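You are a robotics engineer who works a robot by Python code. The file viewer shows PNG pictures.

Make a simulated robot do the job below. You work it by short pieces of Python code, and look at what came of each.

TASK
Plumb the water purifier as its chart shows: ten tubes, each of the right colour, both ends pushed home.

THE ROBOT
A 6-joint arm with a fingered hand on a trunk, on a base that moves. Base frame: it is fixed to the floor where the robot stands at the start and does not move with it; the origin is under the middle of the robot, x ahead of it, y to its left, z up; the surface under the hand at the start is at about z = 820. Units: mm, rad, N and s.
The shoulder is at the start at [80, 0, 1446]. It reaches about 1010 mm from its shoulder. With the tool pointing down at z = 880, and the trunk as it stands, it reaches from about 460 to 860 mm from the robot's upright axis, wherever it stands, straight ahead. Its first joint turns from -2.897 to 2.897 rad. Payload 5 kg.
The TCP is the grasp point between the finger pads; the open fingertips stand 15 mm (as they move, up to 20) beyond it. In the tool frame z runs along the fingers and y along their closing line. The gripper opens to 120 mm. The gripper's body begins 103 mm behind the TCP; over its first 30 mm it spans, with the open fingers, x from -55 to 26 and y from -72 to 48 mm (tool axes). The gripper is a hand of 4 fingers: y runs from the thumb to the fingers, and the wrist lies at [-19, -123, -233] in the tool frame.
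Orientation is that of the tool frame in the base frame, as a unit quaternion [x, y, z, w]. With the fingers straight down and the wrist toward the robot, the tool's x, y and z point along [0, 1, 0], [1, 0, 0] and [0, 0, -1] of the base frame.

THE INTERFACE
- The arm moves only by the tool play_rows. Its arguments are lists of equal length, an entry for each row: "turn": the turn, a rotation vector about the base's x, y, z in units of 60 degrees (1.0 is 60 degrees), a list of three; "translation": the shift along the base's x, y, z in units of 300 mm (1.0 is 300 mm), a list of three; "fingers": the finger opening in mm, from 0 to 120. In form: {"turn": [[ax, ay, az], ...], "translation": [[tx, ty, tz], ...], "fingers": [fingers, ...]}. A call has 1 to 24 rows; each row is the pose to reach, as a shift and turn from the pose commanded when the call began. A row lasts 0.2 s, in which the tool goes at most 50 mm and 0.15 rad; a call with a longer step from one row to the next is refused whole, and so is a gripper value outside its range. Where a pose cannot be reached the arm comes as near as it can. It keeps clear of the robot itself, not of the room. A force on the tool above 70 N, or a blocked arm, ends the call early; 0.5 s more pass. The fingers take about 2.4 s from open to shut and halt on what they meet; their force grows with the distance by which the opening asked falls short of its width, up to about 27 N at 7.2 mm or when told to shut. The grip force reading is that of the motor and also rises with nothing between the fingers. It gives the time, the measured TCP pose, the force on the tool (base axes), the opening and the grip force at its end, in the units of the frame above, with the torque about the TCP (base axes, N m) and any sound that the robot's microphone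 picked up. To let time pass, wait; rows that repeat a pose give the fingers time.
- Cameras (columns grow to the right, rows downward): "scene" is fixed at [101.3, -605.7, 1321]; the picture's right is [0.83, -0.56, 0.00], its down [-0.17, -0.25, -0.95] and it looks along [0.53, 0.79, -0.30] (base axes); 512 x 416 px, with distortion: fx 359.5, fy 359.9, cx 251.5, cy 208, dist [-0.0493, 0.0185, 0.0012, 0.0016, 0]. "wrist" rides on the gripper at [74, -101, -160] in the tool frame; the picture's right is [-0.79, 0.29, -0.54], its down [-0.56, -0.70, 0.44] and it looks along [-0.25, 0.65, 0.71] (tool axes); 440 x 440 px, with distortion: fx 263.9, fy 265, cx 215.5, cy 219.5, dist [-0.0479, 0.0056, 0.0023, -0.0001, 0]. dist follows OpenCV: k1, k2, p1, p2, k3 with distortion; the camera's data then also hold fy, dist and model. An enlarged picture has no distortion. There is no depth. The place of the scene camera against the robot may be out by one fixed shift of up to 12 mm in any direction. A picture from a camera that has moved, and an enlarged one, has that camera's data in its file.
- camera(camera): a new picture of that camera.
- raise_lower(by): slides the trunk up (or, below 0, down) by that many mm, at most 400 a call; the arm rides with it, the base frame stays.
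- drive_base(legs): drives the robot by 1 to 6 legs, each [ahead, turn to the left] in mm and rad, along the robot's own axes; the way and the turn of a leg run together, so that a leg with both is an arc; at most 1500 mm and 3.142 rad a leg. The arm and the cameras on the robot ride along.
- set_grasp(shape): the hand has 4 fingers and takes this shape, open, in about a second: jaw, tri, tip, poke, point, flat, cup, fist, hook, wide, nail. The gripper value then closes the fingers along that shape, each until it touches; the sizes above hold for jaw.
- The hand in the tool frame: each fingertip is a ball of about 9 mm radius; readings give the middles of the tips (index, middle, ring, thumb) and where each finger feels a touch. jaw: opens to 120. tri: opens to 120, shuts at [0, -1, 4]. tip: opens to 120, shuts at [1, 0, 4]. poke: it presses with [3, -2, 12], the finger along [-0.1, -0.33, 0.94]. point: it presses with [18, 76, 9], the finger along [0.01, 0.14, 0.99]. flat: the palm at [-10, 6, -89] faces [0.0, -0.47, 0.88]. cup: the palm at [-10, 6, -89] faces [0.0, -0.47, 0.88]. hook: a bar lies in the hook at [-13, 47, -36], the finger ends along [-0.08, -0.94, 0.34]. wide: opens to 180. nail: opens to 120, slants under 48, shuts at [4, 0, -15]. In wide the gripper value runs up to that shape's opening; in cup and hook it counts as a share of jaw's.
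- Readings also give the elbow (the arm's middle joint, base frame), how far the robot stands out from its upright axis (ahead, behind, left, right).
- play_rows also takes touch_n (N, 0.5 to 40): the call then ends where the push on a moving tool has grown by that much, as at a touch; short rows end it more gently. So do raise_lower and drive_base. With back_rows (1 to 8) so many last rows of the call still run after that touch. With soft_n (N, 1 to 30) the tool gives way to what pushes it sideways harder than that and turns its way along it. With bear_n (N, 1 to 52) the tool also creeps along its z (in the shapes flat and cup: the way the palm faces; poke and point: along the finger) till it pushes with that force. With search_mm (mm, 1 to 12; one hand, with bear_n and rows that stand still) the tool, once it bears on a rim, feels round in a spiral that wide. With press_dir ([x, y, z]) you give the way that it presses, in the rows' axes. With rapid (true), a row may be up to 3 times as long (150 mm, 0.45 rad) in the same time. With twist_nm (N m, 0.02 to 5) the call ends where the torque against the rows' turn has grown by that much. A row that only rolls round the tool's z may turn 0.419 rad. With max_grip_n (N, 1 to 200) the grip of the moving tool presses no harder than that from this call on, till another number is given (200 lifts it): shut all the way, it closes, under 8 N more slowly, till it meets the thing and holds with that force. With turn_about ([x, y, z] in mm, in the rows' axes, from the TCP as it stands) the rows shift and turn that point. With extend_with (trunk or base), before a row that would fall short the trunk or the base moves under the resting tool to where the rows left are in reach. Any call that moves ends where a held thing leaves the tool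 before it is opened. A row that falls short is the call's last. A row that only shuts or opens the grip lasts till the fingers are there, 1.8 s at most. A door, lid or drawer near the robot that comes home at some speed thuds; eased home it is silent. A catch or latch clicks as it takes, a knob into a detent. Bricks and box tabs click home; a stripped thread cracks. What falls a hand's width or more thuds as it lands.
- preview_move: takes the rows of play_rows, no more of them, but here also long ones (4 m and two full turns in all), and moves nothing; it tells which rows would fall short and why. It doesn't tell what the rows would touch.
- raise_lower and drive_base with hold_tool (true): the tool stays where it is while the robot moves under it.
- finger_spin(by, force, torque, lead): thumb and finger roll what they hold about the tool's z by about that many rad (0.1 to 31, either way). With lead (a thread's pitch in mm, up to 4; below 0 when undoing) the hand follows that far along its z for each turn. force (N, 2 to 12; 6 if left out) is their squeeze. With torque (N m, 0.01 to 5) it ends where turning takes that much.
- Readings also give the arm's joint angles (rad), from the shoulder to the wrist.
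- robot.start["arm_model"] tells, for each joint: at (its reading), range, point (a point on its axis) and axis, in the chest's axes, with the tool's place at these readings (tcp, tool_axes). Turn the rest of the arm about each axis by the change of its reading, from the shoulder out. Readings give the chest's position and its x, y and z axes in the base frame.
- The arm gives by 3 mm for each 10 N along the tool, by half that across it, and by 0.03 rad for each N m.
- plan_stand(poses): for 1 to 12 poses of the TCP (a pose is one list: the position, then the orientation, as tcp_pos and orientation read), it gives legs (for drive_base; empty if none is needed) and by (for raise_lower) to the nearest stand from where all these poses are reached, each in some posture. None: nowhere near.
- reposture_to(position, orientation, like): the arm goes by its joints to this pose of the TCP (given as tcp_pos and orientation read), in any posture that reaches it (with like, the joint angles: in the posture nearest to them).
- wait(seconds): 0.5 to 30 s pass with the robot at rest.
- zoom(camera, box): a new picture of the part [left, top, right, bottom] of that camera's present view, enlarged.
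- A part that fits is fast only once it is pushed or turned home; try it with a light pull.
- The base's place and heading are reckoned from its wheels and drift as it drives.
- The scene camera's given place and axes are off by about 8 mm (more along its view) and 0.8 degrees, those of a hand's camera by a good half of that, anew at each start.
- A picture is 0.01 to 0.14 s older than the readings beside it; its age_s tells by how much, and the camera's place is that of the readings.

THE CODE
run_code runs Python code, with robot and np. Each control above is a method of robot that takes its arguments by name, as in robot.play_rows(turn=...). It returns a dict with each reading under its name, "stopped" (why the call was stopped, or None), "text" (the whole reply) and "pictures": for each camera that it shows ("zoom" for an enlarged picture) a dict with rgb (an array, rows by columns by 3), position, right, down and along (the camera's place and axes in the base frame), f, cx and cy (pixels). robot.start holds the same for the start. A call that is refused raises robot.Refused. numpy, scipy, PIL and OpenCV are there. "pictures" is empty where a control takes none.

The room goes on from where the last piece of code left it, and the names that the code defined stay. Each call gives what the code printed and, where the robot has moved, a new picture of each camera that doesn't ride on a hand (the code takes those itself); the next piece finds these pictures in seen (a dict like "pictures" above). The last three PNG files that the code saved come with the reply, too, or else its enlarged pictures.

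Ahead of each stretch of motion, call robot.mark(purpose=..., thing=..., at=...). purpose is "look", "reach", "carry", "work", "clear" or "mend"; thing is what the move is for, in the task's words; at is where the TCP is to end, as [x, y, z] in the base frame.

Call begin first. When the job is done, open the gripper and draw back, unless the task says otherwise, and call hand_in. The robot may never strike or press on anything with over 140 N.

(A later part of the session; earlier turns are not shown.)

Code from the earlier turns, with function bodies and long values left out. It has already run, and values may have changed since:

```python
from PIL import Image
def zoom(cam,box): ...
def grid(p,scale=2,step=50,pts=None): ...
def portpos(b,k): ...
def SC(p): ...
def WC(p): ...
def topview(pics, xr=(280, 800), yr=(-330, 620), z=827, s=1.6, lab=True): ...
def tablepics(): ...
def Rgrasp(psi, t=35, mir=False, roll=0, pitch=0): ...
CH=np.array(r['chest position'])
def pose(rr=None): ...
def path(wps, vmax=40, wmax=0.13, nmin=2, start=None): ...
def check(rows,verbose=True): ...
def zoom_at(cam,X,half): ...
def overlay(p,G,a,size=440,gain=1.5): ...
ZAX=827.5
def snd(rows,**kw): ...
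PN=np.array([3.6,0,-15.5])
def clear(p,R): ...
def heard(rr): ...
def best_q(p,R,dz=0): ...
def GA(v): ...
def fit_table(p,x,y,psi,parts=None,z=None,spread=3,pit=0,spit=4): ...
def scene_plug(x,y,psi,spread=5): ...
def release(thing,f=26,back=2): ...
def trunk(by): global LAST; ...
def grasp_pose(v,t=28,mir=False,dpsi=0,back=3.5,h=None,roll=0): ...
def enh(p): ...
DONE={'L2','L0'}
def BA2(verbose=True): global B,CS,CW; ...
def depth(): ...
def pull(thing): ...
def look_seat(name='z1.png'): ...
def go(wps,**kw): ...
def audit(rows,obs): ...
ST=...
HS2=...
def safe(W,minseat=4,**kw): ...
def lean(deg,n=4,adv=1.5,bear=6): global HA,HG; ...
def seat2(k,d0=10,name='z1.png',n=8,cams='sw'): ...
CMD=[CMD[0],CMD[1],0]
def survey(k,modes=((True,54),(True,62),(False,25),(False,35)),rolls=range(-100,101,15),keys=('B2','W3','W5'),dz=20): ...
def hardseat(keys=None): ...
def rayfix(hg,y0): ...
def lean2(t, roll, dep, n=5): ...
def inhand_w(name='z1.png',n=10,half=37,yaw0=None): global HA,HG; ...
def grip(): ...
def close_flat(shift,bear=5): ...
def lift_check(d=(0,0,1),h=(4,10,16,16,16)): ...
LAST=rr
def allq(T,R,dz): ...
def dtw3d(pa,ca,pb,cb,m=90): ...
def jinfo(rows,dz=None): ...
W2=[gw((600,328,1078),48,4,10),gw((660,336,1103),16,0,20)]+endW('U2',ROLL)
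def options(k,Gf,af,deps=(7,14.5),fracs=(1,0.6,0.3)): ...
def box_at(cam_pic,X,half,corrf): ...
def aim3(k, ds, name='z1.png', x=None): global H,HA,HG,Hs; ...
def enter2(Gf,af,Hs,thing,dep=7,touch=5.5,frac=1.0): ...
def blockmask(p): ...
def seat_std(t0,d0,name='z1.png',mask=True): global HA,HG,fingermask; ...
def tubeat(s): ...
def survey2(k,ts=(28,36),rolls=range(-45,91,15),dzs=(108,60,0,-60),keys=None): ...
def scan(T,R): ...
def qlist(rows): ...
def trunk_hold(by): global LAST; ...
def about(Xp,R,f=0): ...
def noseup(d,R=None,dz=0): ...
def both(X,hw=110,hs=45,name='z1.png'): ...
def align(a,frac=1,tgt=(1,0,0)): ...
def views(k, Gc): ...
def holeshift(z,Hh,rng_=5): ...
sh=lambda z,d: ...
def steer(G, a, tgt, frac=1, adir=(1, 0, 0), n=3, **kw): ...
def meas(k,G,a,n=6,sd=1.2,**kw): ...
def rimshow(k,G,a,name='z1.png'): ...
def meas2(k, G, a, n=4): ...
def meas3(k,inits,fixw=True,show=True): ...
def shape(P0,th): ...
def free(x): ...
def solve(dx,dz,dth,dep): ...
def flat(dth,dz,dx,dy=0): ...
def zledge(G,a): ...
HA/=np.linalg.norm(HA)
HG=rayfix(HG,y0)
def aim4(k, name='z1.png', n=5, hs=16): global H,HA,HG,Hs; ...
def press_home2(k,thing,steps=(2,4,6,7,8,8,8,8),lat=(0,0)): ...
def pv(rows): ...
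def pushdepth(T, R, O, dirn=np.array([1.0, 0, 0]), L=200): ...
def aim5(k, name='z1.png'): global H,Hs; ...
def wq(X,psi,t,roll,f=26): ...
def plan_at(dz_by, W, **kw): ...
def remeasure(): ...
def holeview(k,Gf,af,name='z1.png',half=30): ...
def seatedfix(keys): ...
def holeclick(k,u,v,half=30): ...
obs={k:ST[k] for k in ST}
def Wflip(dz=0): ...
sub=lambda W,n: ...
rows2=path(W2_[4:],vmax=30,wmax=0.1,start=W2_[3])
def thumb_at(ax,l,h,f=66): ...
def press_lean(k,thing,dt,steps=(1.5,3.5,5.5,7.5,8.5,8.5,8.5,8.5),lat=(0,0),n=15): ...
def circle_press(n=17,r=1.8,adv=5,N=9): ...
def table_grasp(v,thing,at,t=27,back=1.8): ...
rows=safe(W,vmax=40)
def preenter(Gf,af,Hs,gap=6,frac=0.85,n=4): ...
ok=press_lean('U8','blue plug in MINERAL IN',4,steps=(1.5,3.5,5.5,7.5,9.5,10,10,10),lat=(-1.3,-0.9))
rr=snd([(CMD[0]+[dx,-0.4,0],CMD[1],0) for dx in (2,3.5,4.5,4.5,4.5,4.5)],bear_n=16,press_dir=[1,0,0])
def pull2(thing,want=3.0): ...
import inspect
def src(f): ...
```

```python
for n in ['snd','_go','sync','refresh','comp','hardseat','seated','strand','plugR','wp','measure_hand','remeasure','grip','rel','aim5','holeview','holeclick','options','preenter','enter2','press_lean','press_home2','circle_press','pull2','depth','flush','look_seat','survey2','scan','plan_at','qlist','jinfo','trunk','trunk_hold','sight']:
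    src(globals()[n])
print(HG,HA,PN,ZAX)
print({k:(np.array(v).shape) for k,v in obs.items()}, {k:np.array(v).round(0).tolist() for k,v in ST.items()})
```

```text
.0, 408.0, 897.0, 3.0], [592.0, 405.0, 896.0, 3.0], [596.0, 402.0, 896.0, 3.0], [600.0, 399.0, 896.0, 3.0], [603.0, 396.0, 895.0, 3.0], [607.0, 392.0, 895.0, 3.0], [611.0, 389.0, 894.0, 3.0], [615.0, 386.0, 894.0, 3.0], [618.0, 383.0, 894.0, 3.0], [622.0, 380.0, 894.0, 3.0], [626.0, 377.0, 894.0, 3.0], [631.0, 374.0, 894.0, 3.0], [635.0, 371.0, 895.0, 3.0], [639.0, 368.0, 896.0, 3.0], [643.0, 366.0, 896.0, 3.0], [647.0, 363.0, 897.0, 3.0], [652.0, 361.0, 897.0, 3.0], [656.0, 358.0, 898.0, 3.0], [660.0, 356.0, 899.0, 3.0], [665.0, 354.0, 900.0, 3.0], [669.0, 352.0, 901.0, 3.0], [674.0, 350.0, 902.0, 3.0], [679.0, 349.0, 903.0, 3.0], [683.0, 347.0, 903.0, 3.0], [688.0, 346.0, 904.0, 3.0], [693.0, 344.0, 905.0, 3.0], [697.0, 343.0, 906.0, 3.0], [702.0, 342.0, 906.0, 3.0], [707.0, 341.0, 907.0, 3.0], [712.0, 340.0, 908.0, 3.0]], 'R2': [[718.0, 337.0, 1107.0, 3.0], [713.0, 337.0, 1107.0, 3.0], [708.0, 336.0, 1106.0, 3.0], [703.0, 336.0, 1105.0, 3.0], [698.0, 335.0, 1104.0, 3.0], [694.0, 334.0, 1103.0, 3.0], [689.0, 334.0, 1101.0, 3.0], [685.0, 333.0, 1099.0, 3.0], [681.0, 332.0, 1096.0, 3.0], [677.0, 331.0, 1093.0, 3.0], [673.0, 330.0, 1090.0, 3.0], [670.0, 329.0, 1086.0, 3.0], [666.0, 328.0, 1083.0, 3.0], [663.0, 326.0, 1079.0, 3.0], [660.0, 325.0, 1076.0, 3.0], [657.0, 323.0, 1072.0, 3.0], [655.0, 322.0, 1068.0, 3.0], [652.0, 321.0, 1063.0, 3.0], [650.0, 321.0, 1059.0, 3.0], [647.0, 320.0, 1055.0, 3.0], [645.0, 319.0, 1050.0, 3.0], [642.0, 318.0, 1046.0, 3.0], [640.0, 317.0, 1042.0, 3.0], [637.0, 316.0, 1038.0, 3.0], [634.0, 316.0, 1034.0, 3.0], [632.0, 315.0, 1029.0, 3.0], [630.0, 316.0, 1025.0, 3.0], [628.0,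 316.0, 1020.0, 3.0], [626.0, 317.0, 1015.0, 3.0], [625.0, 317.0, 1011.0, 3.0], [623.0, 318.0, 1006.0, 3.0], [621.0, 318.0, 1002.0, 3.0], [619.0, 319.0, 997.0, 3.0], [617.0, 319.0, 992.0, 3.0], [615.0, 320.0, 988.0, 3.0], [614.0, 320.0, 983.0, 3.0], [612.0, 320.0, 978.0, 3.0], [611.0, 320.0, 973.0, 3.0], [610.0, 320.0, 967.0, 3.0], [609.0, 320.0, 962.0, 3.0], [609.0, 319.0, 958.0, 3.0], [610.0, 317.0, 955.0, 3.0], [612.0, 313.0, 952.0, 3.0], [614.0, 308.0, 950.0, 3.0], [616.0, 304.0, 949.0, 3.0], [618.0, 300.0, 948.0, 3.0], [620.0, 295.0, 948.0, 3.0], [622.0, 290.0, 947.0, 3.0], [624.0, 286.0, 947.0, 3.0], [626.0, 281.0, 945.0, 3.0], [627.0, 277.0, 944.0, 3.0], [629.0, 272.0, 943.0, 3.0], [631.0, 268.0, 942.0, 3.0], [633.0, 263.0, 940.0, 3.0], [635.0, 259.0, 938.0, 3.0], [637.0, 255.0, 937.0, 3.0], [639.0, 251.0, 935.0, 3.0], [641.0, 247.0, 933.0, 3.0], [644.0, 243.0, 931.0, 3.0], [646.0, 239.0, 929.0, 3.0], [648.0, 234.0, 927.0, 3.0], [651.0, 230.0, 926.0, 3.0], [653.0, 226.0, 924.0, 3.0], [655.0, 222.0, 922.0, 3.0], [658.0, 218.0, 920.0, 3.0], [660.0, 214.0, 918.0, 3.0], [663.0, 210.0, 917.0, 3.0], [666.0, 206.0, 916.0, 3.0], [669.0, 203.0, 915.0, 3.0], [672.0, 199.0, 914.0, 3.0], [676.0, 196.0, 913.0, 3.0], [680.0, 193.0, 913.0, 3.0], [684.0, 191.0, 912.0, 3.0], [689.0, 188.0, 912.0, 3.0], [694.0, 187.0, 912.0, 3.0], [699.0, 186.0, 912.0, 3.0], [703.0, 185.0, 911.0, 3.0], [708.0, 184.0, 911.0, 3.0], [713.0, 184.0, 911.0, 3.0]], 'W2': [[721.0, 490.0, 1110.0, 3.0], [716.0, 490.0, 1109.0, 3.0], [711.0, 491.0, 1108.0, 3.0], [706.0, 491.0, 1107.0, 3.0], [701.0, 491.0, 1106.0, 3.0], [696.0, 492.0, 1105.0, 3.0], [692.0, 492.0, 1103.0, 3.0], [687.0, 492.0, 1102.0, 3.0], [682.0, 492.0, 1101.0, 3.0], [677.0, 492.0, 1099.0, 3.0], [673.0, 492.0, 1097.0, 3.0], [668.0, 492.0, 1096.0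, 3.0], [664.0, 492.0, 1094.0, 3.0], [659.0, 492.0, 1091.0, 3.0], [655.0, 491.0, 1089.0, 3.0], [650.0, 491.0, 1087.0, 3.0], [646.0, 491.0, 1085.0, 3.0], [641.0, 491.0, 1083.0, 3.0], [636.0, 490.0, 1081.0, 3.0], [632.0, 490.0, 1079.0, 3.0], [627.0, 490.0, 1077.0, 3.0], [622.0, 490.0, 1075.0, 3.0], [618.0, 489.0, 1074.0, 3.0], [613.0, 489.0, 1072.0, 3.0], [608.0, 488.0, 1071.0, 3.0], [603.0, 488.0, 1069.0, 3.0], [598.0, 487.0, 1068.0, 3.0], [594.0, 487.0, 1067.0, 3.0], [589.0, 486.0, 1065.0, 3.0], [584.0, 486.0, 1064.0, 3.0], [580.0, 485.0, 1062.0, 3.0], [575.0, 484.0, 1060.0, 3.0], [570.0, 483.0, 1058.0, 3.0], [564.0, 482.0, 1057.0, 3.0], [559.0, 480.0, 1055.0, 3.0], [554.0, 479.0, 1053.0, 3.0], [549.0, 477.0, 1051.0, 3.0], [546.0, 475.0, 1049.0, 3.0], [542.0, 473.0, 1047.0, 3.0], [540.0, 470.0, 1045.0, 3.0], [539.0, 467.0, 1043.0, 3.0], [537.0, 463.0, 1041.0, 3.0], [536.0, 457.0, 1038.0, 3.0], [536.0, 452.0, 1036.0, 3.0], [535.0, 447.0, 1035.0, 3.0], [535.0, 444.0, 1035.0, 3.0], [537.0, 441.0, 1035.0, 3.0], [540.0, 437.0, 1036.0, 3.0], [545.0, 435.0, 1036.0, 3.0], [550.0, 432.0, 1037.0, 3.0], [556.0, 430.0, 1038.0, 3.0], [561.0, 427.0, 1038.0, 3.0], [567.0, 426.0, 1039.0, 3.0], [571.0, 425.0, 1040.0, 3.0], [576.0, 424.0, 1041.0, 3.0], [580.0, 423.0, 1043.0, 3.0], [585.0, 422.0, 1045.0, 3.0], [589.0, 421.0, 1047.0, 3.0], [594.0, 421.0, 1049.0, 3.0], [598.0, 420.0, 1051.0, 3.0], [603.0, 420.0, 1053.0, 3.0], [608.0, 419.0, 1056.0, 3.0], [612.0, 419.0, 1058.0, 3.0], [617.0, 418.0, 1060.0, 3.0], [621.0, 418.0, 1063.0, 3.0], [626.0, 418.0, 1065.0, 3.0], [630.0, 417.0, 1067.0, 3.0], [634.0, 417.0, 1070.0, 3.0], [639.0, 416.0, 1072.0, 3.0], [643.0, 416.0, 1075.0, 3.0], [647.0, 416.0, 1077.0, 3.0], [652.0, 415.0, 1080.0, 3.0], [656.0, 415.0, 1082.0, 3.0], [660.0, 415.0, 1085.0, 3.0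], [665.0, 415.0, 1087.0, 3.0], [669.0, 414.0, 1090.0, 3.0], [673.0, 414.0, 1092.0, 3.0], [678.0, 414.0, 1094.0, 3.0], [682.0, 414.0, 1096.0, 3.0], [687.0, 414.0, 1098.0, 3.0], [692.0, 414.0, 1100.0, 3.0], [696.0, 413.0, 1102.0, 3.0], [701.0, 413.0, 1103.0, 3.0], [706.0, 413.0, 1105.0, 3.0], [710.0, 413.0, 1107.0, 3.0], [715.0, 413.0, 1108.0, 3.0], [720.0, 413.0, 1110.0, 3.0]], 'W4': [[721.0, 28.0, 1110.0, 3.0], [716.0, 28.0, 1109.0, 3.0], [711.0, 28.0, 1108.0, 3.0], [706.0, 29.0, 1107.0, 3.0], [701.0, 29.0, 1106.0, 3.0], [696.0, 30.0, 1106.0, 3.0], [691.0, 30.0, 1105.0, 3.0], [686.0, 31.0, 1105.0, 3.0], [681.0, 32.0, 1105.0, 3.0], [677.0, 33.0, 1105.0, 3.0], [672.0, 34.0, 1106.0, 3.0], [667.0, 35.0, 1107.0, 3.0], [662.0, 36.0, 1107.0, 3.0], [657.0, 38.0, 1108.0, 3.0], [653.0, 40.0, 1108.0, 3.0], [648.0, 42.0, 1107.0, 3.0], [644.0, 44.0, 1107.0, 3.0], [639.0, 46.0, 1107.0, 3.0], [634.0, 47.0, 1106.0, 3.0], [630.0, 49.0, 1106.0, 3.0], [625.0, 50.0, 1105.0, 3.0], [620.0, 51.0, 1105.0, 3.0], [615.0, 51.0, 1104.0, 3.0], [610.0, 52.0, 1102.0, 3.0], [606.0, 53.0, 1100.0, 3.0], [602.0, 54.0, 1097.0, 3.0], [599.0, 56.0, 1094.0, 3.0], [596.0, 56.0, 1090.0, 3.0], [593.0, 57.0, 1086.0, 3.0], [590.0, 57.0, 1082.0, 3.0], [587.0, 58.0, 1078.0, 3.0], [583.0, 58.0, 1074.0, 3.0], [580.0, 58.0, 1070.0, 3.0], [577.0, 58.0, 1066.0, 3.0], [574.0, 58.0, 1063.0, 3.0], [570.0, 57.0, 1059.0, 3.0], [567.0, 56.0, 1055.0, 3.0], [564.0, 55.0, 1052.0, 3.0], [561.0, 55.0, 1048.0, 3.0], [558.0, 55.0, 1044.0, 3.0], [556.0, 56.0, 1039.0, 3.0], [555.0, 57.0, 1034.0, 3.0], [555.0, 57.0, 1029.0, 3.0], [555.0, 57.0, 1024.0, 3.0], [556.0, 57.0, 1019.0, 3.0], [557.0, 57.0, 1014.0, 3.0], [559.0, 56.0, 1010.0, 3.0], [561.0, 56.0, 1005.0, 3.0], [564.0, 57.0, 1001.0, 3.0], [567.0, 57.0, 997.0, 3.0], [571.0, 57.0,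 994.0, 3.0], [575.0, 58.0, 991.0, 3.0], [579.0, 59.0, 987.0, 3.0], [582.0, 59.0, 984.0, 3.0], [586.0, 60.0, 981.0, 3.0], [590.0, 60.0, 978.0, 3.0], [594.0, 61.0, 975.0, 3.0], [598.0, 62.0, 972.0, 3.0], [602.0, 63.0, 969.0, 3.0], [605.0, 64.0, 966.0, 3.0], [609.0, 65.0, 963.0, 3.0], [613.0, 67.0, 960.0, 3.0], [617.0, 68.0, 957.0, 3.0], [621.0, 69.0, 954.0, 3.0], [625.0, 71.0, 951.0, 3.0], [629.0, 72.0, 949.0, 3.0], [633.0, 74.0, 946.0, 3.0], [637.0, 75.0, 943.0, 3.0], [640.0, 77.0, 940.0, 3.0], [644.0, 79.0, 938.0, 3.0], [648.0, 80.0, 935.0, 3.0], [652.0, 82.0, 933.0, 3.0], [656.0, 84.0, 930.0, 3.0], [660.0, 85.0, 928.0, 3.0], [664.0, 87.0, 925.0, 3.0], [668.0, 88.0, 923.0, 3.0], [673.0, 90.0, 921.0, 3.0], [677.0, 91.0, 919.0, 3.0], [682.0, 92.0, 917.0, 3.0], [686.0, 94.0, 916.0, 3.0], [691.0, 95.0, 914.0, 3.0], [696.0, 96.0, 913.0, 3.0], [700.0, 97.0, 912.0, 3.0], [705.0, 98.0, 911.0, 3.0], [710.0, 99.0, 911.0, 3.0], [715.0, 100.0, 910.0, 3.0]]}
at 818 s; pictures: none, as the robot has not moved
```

```python
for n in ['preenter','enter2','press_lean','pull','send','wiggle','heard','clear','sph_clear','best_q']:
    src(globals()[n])
print(HS2.round(0))
topview(tablepics()).save('z1.png')
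sc=robot.camera(camera='scene')['pictures']['scene']; wr=robot.camera(camera='wrist')['pictures']['wrist']
Image.fromarray(sc['rgb']).resize((1024,832),Image.BICUBIC).save('z2.png')
Image.fromarray(enh(wr)).resize((880,880),Image.BICUBIC).save('z3.png')
print(LAST['text'])
```

```text
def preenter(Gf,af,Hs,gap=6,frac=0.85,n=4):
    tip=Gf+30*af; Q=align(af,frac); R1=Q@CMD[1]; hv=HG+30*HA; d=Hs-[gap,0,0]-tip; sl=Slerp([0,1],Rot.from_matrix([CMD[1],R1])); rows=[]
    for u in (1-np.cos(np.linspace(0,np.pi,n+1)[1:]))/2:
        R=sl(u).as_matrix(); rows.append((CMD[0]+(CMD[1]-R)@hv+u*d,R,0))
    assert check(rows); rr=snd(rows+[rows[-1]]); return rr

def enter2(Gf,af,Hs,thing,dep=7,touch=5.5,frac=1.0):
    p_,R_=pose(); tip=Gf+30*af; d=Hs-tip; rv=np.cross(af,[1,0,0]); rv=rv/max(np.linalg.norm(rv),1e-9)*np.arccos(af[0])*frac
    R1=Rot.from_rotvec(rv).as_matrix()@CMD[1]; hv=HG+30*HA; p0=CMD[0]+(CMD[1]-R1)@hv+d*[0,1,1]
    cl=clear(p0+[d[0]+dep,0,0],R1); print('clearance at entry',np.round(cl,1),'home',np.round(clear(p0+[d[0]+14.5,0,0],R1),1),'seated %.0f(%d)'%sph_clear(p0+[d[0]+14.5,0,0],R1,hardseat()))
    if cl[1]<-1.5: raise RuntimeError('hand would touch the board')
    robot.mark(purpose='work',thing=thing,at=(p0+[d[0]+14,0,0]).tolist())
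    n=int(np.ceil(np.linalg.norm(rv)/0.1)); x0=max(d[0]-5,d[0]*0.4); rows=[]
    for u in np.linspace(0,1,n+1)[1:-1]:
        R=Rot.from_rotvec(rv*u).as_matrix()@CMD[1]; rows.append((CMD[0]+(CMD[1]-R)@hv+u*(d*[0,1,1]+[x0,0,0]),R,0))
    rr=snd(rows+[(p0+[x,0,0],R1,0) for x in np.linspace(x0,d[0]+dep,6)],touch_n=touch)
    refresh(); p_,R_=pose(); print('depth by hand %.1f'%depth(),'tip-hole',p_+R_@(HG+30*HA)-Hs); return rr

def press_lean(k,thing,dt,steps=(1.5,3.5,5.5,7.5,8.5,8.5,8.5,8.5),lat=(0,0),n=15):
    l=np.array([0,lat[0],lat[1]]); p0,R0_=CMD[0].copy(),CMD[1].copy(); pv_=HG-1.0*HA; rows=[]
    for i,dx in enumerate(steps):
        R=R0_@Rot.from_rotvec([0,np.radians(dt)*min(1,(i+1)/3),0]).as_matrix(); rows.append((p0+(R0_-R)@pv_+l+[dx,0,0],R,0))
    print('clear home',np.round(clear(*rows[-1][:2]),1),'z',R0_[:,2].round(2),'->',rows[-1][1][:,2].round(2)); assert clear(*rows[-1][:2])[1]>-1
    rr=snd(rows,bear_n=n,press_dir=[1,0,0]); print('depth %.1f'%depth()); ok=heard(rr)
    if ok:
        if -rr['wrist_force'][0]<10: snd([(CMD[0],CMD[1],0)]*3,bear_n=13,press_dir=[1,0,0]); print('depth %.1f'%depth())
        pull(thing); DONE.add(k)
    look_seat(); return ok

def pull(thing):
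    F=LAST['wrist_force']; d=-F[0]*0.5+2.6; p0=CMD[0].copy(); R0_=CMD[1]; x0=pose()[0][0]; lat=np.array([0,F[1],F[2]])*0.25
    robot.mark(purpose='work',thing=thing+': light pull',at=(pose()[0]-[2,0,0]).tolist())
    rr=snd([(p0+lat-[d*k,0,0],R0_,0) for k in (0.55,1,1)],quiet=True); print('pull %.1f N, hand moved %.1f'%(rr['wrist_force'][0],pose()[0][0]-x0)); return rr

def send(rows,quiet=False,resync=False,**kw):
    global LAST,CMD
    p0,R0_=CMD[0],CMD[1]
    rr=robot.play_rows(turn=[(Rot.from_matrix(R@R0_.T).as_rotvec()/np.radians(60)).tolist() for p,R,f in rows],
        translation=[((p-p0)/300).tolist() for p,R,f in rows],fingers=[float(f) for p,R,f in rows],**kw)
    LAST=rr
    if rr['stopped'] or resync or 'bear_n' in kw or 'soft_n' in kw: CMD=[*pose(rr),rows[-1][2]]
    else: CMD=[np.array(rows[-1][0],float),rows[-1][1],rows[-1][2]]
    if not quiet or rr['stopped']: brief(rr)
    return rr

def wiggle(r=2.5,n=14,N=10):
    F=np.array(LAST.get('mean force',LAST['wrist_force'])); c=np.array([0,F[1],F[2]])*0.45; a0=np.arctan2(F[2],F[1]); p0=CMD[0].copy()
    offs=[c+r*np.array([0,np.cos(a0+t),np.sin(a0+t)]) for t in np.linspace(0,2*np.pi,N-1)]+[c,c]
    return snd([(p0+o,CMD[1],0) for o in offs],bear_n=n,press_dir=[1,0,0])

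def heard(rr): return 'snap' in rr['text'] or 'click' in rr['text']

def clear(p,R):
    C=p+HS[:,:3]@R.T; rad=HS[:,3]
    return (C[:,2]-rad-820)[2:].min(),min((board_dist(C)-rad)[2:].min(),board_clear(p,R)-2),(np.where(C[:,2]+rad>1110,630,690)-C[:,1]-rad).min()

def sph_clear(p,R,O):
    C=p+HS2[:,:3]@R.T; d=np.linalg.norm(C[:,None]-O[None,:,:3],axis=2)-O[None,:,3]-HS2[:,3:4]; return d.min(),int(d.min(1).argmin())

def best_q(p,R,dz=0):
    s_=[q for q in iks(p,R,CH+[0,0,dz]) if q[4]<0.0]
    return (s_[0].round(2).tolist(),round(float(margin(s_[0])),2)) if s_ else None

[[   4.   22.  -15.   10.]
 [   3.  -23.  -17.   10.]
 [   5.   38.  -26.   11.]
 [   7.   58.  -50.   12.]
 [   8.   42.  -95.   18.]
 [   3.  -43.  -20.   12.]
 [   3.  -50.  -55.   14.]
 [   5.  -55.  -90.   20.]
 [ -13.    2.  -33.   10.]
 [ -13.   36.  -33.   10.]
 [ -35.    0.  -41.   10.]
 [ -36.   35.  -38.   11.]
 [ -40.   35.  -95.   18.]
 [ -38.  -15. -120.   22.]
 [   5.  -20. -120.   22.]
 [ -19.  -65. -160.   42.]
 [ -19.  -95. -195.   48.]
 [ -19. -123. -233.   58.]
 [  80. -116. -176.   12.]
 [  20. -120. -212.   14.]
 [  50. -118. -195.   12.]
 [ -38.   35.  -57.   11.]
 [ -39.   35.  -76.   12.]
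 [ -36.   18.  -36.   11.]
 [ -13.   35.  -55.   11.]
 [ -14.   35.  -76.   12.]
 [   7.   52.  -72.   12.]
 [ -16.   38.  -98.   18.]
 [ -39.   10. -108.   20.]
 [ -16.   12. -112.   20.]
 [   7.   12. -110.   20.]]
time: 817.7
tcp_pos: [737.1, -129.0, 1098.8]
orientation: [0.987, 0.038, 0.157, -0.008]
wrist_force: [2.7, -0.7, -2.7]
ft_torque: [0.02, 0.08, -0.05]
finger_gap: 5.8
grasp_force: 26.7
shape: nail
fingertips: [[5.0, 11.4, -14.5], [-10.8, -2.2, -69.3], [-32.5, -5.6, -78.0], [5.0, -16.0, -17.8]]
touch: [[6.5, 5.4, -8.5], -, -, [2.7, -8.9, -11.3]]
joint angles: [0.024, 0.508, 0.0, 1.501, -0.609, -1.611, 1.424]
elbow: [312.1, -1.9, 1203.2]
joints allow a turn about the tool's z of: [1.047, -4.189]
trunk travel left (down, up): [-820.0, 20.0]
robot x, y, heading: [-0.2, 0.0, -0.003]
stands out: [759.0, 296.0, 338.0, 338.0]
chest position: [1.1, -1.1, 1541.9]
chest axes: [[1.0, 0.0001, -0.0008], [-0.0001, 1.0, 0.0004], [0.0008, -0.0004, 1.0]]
at 818 s; pictures: z1.png, z2.png, z3.png
```

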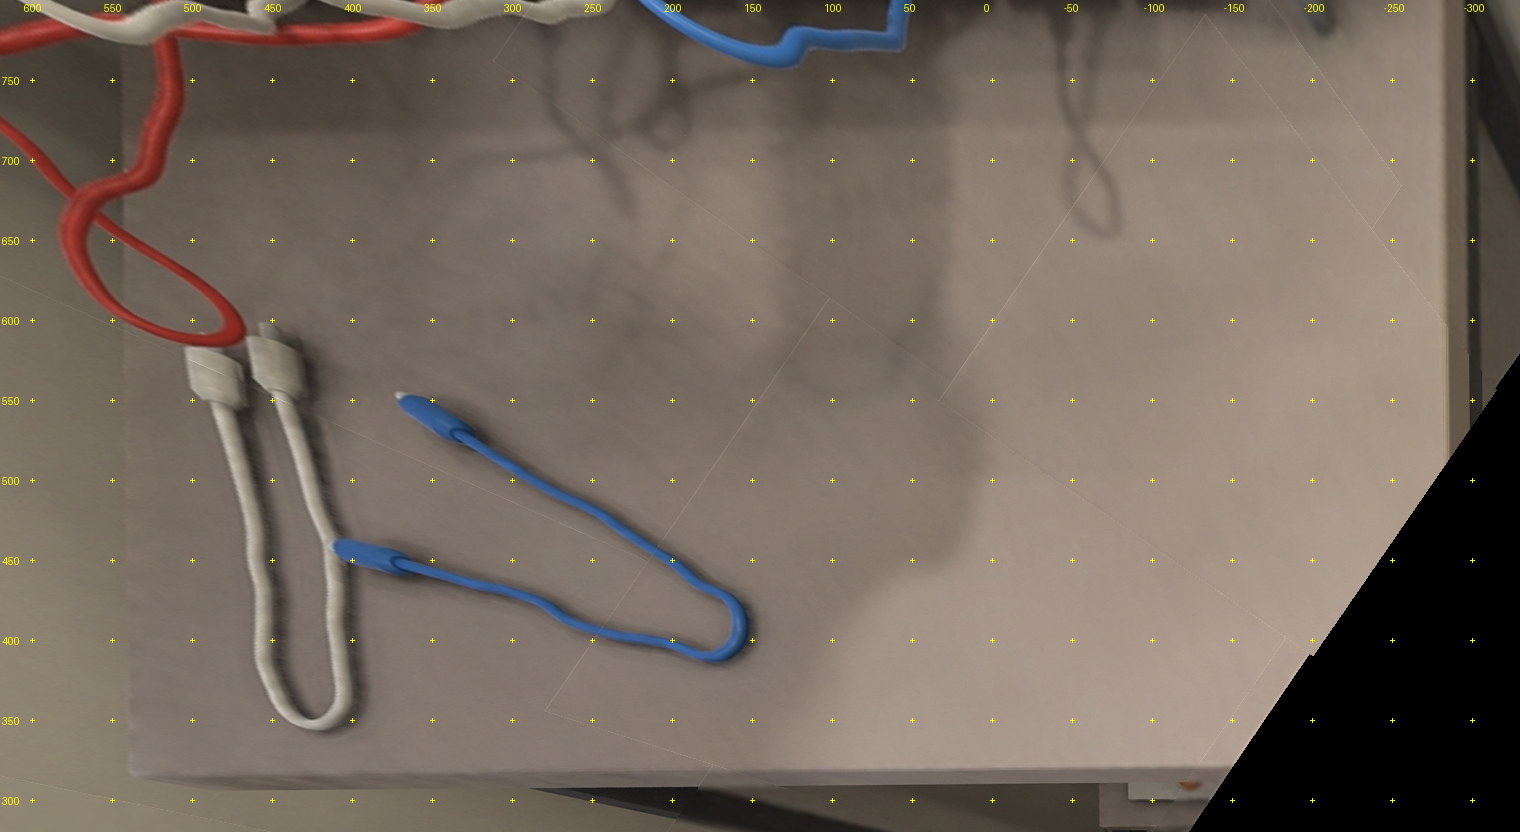

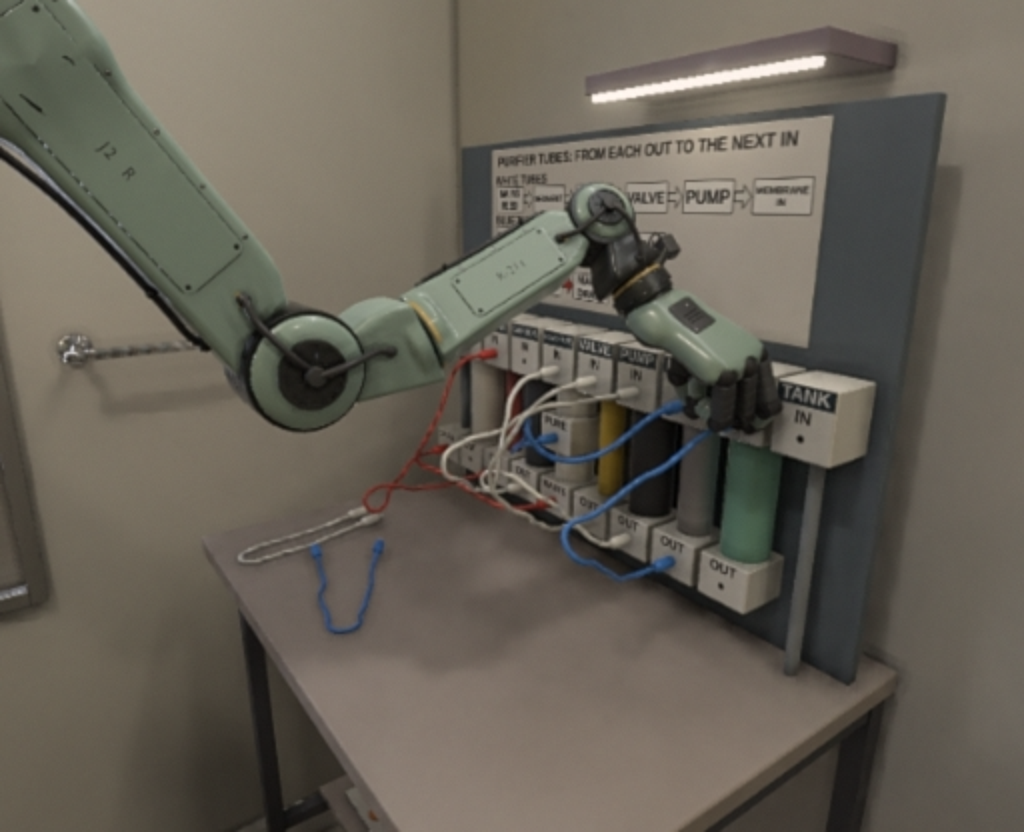

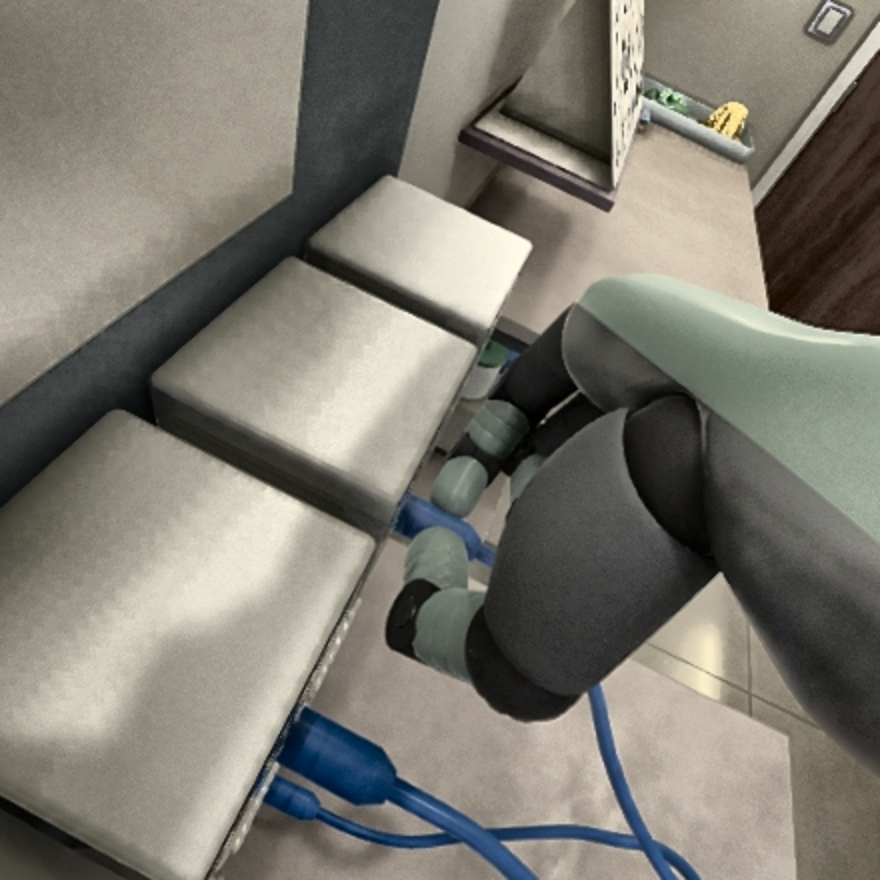

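```python
obs['seat']=hardseat()
v,sc_,zp=scene_plug(540,350,58)
overlay(zp,*GA(v)).save('z1.png')
zs=SC(zoom('scene',[260,190,400,304])); grid(dict(rgb=enh(zs)),2,50).save('z2.png'); print(zs['rgb'].shape)
wr=WC(robot.camera(camera='wrist')['pictures']['wrist'])
for t in (27,):
    Tg,Rg=grasp_pose(v,t=t,back=1.8); print(Tg,scan(Tg,Rg),scan(Tg+[0,0,19],Rg),clear(Tg,Rg),[(dz,best_q(Tg,Rg,dz)) for dz in (95,40,0,-60,-110)])
print(CH,LAST['chest position'],CMD)
survey2('L8',ts=(16,22,28),rolls=range(0,76,15),dzs=(40,0,-60,-110))
```

```text
scene plug [535.04 341.17  56.     0.88] score 0.81
(416, 512, 3)
[536.17 342.86 814.36] {} {} (np.float64(0.8696230045521816), np.float64(164.25267592758237), np.float64(277.4184503799973)) [(95, ([-0.83, 0.17, 1.12, -0.77, -0.89, 1.96], 1.04)), (40, ([-0.83, 0.12, 1.35, -0.68, -1.03, 1.81], 0.98)), (0, ([-0.83, 0.1, 1.49, -0.64, -1.12, 1.73], 0.88)), (-60, ([-0.83, 0.1, 1.67, -0.6, -1.27, 1.62], 0.74)), (-110, ([-0.83, 0.12, 1.79, -0.58, -1.39, 1.53], 0.62))]
[   0.8   -0.3 1445.1] [1.1, -1.1, 1541.9] [array([ 728.8 , -129.3 , 1098.38]), array([[ 0.95,  0.08,  0.31],
       [ 0.07, -1.  ,  0.03],
       [ 0.31, -0.  , -0.95]]), 0]
L8 16 0 [ 82. -16. 576.] seat 15(17) B2 -39(16) W4 -20(17) [(40, 0.66, 0.59), (0, 0.56, 0.49), (-60, 0.43, 0.36), (-110, 0.33, 0.26)]
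L8 16 15 [ 79. -23. 632.] seat -5(20) B2 -17(16) [(40, 0.63, 0.55), (0, 0.52, 0.45), (-60, 0.37, 0.3), (-110, 0.25, 0.18)]
L8 16 30 [ 69. -22. 693.] seat 0(18) [(40, 0.6, 0.51), (0, 0.48, 0.4), (-60, 0.33, 0.24), (-110, 0.21, 0.12)]
L8 16 45 [ 59. -14. 755.] seat 24(18) [(40, 0.59, 0.48), (0, 0.47, 0.37), (-60, 0.31, 0.22), (-110, 0.19, 0.09)]
L8 16 60 [ 44. -22. 787.] seat 52(5) [(40, 0.6, 0.47), (0, 0.47, 0.36), (-60, 0.32, 0.21), (-110, 0.2, 0.1)]
L8 16 75 [ 30.  10. 797.] seat 58(1) [(0, 0.52, 0.37), (-60, 0.34, 0.22), (-110, 0.23, 0.12)]
L8 22 0 [ 81.  -5. 576.] seat 15(5) B2 -46(16) W4 -13(17) [(40, 0.73, 0.67), (0, 0.64, 0.58), (-60, 0.5, 0.45), (-110, 0.4, 0.34)]
L8 22 15 [ 75.  -4. 630.] seat -8(18) B2 -14(16) [(40, 0.7, 0.63), (0, 0.59, 0.53), (-60, 0.44, 0.38), (-110, 0.32, 0.25)]
L8 22 30 [ 66.  -4. 689.] seat -3(18) [(40, 0.66, 0.59), (0, 0.55, 0.48), (-60, 0.39, 0.32), (-110, 0.27, 0.19)]
L8 22 45 [ 58.  -3. 748.] seat 25(18) [(40, 0.64, 0.55), (0, 0.52, 0.44), (-60, 0.37, 0.28), (-110, 0.24, 0.16)]
L8 22 60 [ 44.  -3. 786.] seat 51(5) [(40, 0.63, 0.52), (0, 0.52, 0.42), (-60, 0.36, 0.27), (-110, 0.25, 0.16)]
L8 22 75 [ 30.  10. 797.] seat 58(1) [(40, 0.5, 0.51), (0, 0.53, 0.41), (-60, 0.38, 0.27), (-110, 0.27, 0.17)]
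L8 28 0 [ 80.   9. 576.] seat 15(5) B2 -43(16) W4 -5(17) [(40, 0.81, 0.76), (0, 0.72, 0.67), (-60, 0.59, 0.54), (-110, 0.48, 0.43)]
L8 28 15 [ 71.   9. 627.] seat -8(18) B2 -11(16) [(40, 0.78, 0.72), (0, 0.67, 0.62), (-60, 0.52, 0.46), (-110, 0.4, 0.34)]
L8 28 30 [ 62.  10. 683.] seat -2(18) [(40, 0.74, 0.67), (0, 0.63, 0.56), (-60, 0.47, 0.4), (-110, 0.34, 0.27)]
L8 28 45 [ 55.  10. 740.] seat 25(18) [(40, 0.71, 0.63), (0, 0.59, 0.52), (-60, 0.43, 0.36), (-110, 0.31, 0.23)]
L8 28 60 [ 43.  10. 786.] seat 51(5) [(40, 0.68, 0.59), (0, 0.57, 0.48), (-60, 0.42, 0.34), (-110, 0.31, 0.22)]
L8 28 75 [ 30.  10. 797.] seat 58(1) [(40, 0.68, 0.56), (0, 0.57, 0.46), (-60, 0.42, 0.33), (-110, 0.32, 0.23)]
at 818 s; pictures: z1.png, z2.png
```

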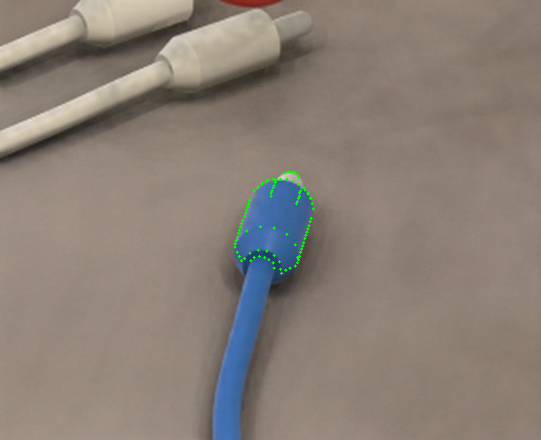

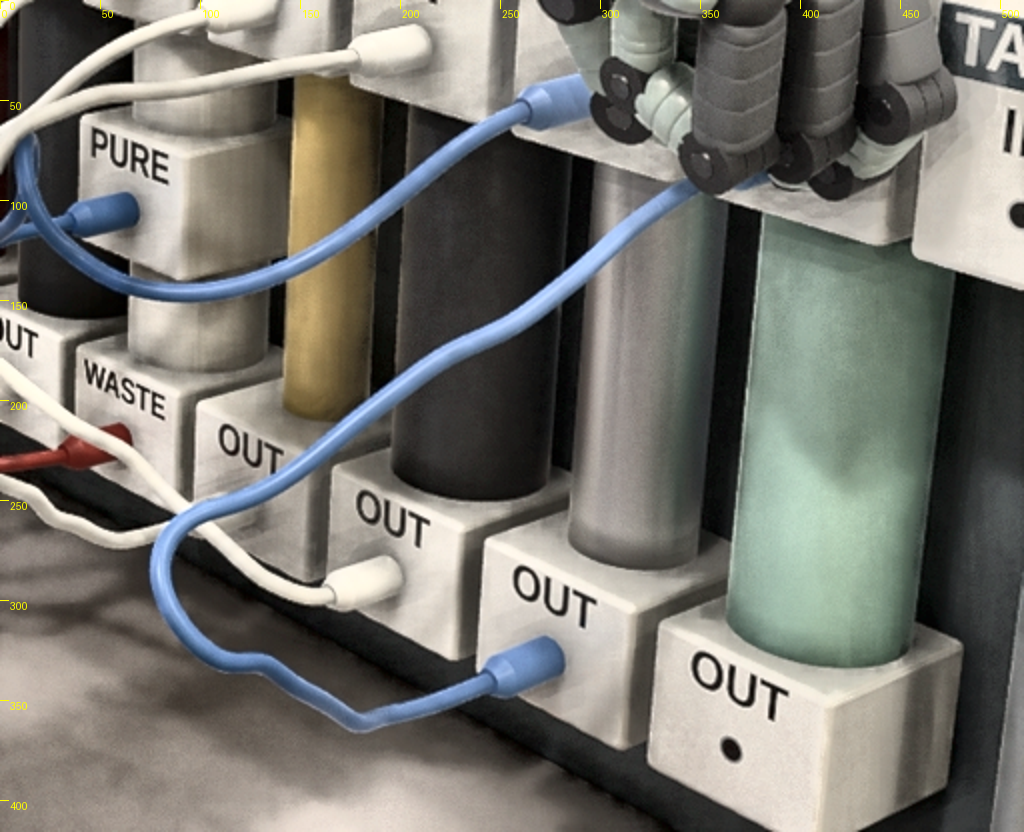

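```python
vB=v.copy()
release('blue plug in MINERAL IN')
p0,R0_=CMD[0].copy(),CMD[1].copy()
Tg,Rg=grasp_pose(vB,t=27,back=1.8)
W=[(p0+R0_@[0,0,-24],R0_,26),(np.array([690,-125,1160.]),R0_,26),(np.array([590,-80,1190.]),Rgrasp(5,20,False,0),26)]
rows=safe(W,minseat=-12); audit(rows,obs); print(pv(rows))
W2=W+[(np.array([470,120,1130.]),Rgrasp(30,24,False,0),26),(np.array([480,290,1010.]),Rgrasp(50,27,False,0),26),(Tg+[0,0,99],Rg,26)]
rows2=path(W2); check(rows2); audit(rows2,obs); print(pv(rows2)); print(LAST['wrist_force'],LAST['finger_gap'],LAST['touch'])
```

```text
rows 7 ik True joint margin 0.02 max dq 0.14 q [-0.08  0.3   2.16 -0.72 -1.99  1.23] clear table/board/wall [299.  10. 538.]
seated plugs 11.0 board 10.3
Traceback (most recent call last):
  File "code464", line 6, in <module>
    rows=safe(W,minseat=-12); audit(rows,obs); print(pv(rows))
  File "code197", line 6, in safe
    if not ok or m<minseat or b<0: raise RuntimeError('not safe')
                                   ^^^^^^^^^^^^^^^^^^^^^^^^^^^^^^
RuntimeError: not safe
at 819 s; pictures: scene
```

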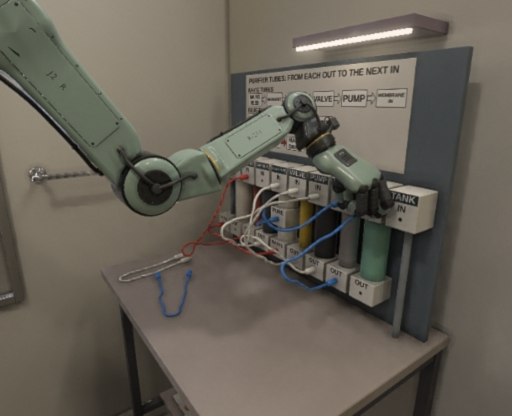

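```python
print(LAST['wrist_force'],LAST['finger_gap'],LAST['touch'])
W=[(p0+R0_@[0,0,-24],R0_,26),(np.array([690,-125,1150.]),Rgrasp(2,26,False,0),26),(np.array([590,-90,1160.]),Rgrasp(8,38,False,0),26)]
W2=W+[(np.array([480,80,1110.]),Rgrasp(25,45,False,0),26),(np.array([470,260,1010.]),Rgrasp(48,35,False,0),26),(Tg+[0,0,99],Rg,26)]
for w in (W,W2):
    rows=path(w); check(rows); audit(rows,obs); print(pv(rows))
qlist(rows)
```

```text
[0.2, -0.7, 0.9] 8.3 [[5.2, 4.9, -10.8], None, None, [3.4, -9.1, -12.6]]
rows 7 ik True joint margin 0.31 max dq 0.18 q [-0.03  0.04  2.25 -0.57 -1.57  1.47] clear table/board/wall [298.  10. 562.]
audit (mm,row,part) {'B2': (28, 0, 5), 'W3': (175, 0, 6), 'W5': (233, 6, 5), 'R1': (465, 0, 5), 'R2': (333, 0, 5), 'W2': (424, 0, 17), 'W4': (100, 0, 5), 'seat': (11, 0, 1)} forearm low 1131
every row is in reach
rows 21 ik True joint margin 0.14 max dq 0.19 q [-0.83  0.1   1.5  -0.64 -1.13  1.72] clear table/board/wall [100.  10. 217.]
audit (mm,row,part) {'B2': (29, 0, 5), 'W3': (74, 16, 3), 'W5': (108, 20, 12), 'R1': (69, 20, 1), 'R2': (26, 20, 3), 'W2': (101, 20, 7), 'W4': (92, 11, 2), 'seat': (11, 0, 1)} forearm low 1057
would fall short: row 10, 11, 12, 13, 14, 15, 16, 17, 18, 19 (row 10: the arm would meet the robot's body; short by 36.0 mm and 0.052 rad; another posture of the arm reaches the last pose; with extend
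[ 733. -128. 1112.] [ 0.02  0.51  1.54 -0.61 -1.64  1.4 ] 0.36
[ 715. -127. 1136.] [ 0.02  0.46  1.68 -0.62 -1.68  1.4 ] 0.32
[ 681. -124. 1152.] [ 0.02  0.36  1.87 -0.62 -1.69  1.42] 0.32
[ 643. -114. 1157.] [ 0.01  0.23  2.05 -0.6  -1.66  1.42] 0.35
[ 605.  -99. 1160.] [-0.01  0.1   2.2  -0.58 -1.61  1.44] 0.37
[ 577.  -80. 1159.] [-0.04 -0.01  2.3  -0.56 -1.55  1.47] 0.27
[ 549.  -54. 1154.] [-0.1  -0.1   2.37 -0.56 -1.52  1.5 ] 0.2
[ 524.  -23. 1146.] [-0.19 -0.2   2.41 -0.59 -1.47  1.56] 0.15
[ 503.   13. 1134.] [-0.32 -0.28  2.43 -0.64 -1.43  1.66] 0.14
[ 487.   49. 1122.] [-0.45 -0.33  2.41 -0.7  -1.4   1.77] 0.15
[ 480.   83. 1109.] [-0.56 -0.35  2.38 -0.75 -1.38  1.86] 0.19
[ 477.  117. 1095.] [-0.64 -0.33  2.33 -0.75 -1.39  1.85] 0.23
[ 474.  153. 1078.] [-0.72 -0.3   2.27 -0.75 -1.4   1.85] 0.29
[ 472.  188. 1058.] [-0.78 -0.26  2.2  -0.74 -1.39  1.84] 0.36
[ 471.  222. 1038.] [-0.83 -0.23  2.13 -0.72 -1.37  1.83] 0.44
[ 470.  253. 1016.] [-0.86 -0.19  2.05 -0.69 -1.33  1.81] 0.52
[474. 279. 993.] [-0.88 -0.14  1.95 -0.68 -1.31  1.79] 0.62
[488. 302. 969.] [-0.88 -0.07  1.82 -0.67 -1.27  1.77] 0.74
[511. 324. 942.] [-0.85  0.01  1.67 -0.65 -1.21  1.75] 0.8
[528. 337. 923.] [-0.84  0.07  1.56 -0.64 -1.16  1.73] 0.85
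[536. 343. 913.] [-0.83  0.1   1.5  -0.64 -1.13  1.72] 0.88
at 819 s; pictures: scene
```

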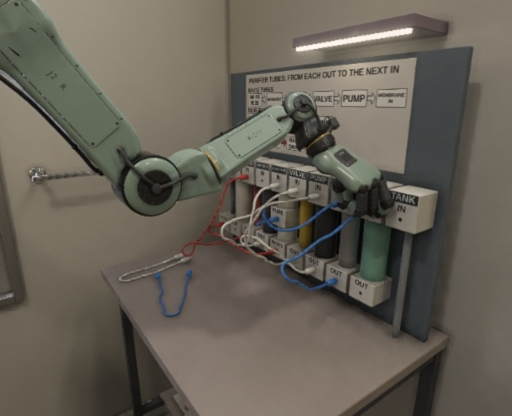

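```python
r=robot.camera(camera='wrist'); print({k:r[k] for k in r if k in('finger_gap','touch','time')})
for mids in ([(np.array([560,80,1150.]),Rgrasp(22,36,False,0),26),(np.array([525,260,1070.]),Rgrasp(45,30,False,0),26)],
             [(np.array([545,90,1140.]),Rgrasp(15,30,False,0),26),(np.array([510,270,1050.]),Rgrasp(40,27,False,0),26)],
             [(np.array([580,90,1160.]),Rgrasp(15,32,False,0),26),(np.array([535,280,1080.]),Rgrasp(40,27,False,0),26)]):
    W2=W[:2]+[(np.array([620,-80,1165.]),Rgrasp(6,34,False,0),26)]+mids+[(Tg+[-8,-5,104],Rg,26)]
    rows=path(W2); check(rows); audit(rows,obs); print(pv(rows))
```

```text
{}
rows 20 ik True joint margin 0.28 max dq 0.19 q [-0.83  0.08  1.55 -0.64 -1.15  1.71] clear table/board/wall [105.  10. 222.]
audit (mm,row,part) {'B2': (29, 0, 5), 'W3': (71, 15, 11), 'W5': (105, 14, 3), 'R1': (79, 19, 1), 'R2': (36, 19, 3), 'W2': (104, 16, 5), 'W4': (65, 8, 0), 'seat': (11, 0, 1)} forearm low 1058
every row is in reach
rows 20 ik True joint margin 0.16 max dq 0.19 q [-0.83  0.08  1.55 -0.64 -1.15  1.71] clear table/board/wall [105.  10. 222.]
audit (mm,row,part) {'B2': (29, 0, 5), 'W3': (76, 15, 3), 'W5': (109, 17, 3), 'R1': (79, 19, 1), 'R2': (36, 19, 3), 'W2': (107, 17, 5), 'W4': (68, 8, 0), 'seat': (11, 0, 1)} forearm low 1058
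every row is in reach
rows 20 ik True joint margin 0.18 max dq 0.19 q [-0.83  0.08  1.55 -0.64 -1.15  1.71] clear table/board/wall [105.  10. 222.]
audit (mm,row,part) {'B2': (29, 0, 5), 'W3': (78, 18, 12), 'W5': (109, 11, 0), 'R1': (79, 19, 1), 'R2': (36, 19, 3), 'W2': (90, 16, 5), 'W4': (65, 8, 0), 'seat': (12, 0, 1)} forearm low 1058
every row is in reach
at 819 s; pictures: scene
```

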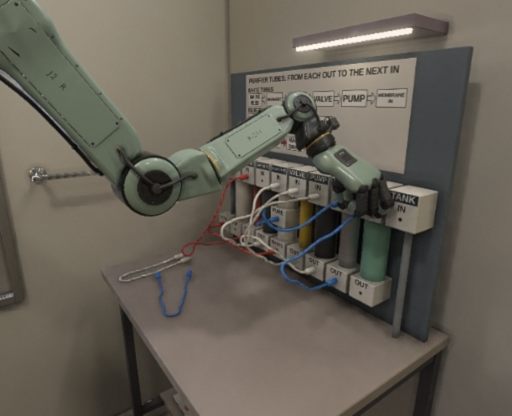

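```python
H=portpos(B,'U8'); look_seat()
```

```text
at 819 s; pictures: z1.png
```

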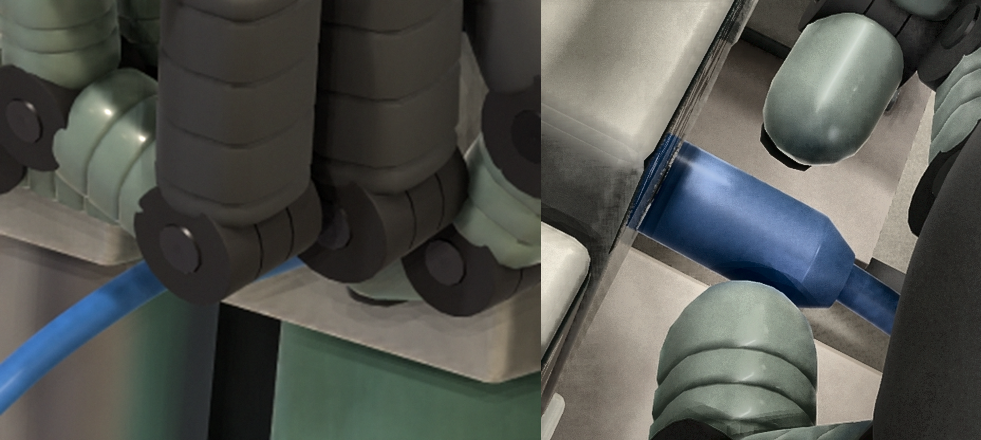

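```python
wrU8=WC(robot.camera(camera='wrist')['pictures']['wrist'])
mids=[(np.array([560,80,1150.]),Rgrasp(22,36,False,0),26),(np.array([525,260,1070.]),Rgrasp(45,30,False,0),26)]
W2=W[:2]+[(np.array([620,-80,1165.]),Rgrasp(6,34,False,0),26)]+mids+[(Tg+[-3,-2,101],Rg,26)]
robot.mark(purpose='reach',thing='last blue tube, first plug',at=Tg.tolist())
go(W2); print(LAST['wrist_force'])
wrA=WC(robot.camera(camera='wrist')['pictures']['wrist'])
trunk(-80); print(pose()[0]-Tg)
G,a=GA(vB); zw=WC(zoom_at('wrist',G,40)); v,sc_=fit_table(zw,*vB[:3]); print(v,sc_); overlay(zw,*GA(v)).save('z1.png')
Image.fromarray(enh(wrA)).resize((880,880),Image.BICUBIC).save('z2.png')
```

```text
rows 20 ik True joint margin 0.28 max dq 0.19 q [-0.83  0.09  1.52 -0.64 -1.14  1.72] clear table/board/wall [102.  10. 219.]
t 823.3 {'stopped': None, 'tcp_pos': [532.7, 340.3, 919.2], 'wrist_force': [-0.3, -0.6, -0.2], 'ft_torque': [0.0, -0.01, 0.01], 'finger_gap': 27.2, 'grasp_force': 0.1} tips [3.6, 23.5, -15.9] [2.1, -23.2, -15.8]
   joints allow a turn about the tool's z of: [1.745, -0.873]
pose off by [-0.27 -0.37  3.26] -> resync
[-0.3, -0.6, -0.2]
t 824.8 {'stopped': None, 'tcp_pos': [532.3, 339.8, 840.7], 'wrist_force': [0.1, 0.3, -0.1], 'ft_torque': [-0.01, 0.01, 0.04], 'finger_gap': 27.2, 'grasp_force': 0.0} tips [3.6, 23.5, -15.9] [2.1, -23.2, -15.8]
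[-3.74 -0.99 24.44]
[534.92 344.39  55.65  -0.11] 0.7846724352103793
at 825 s; pictures: scene, z1.png, z2.png
```

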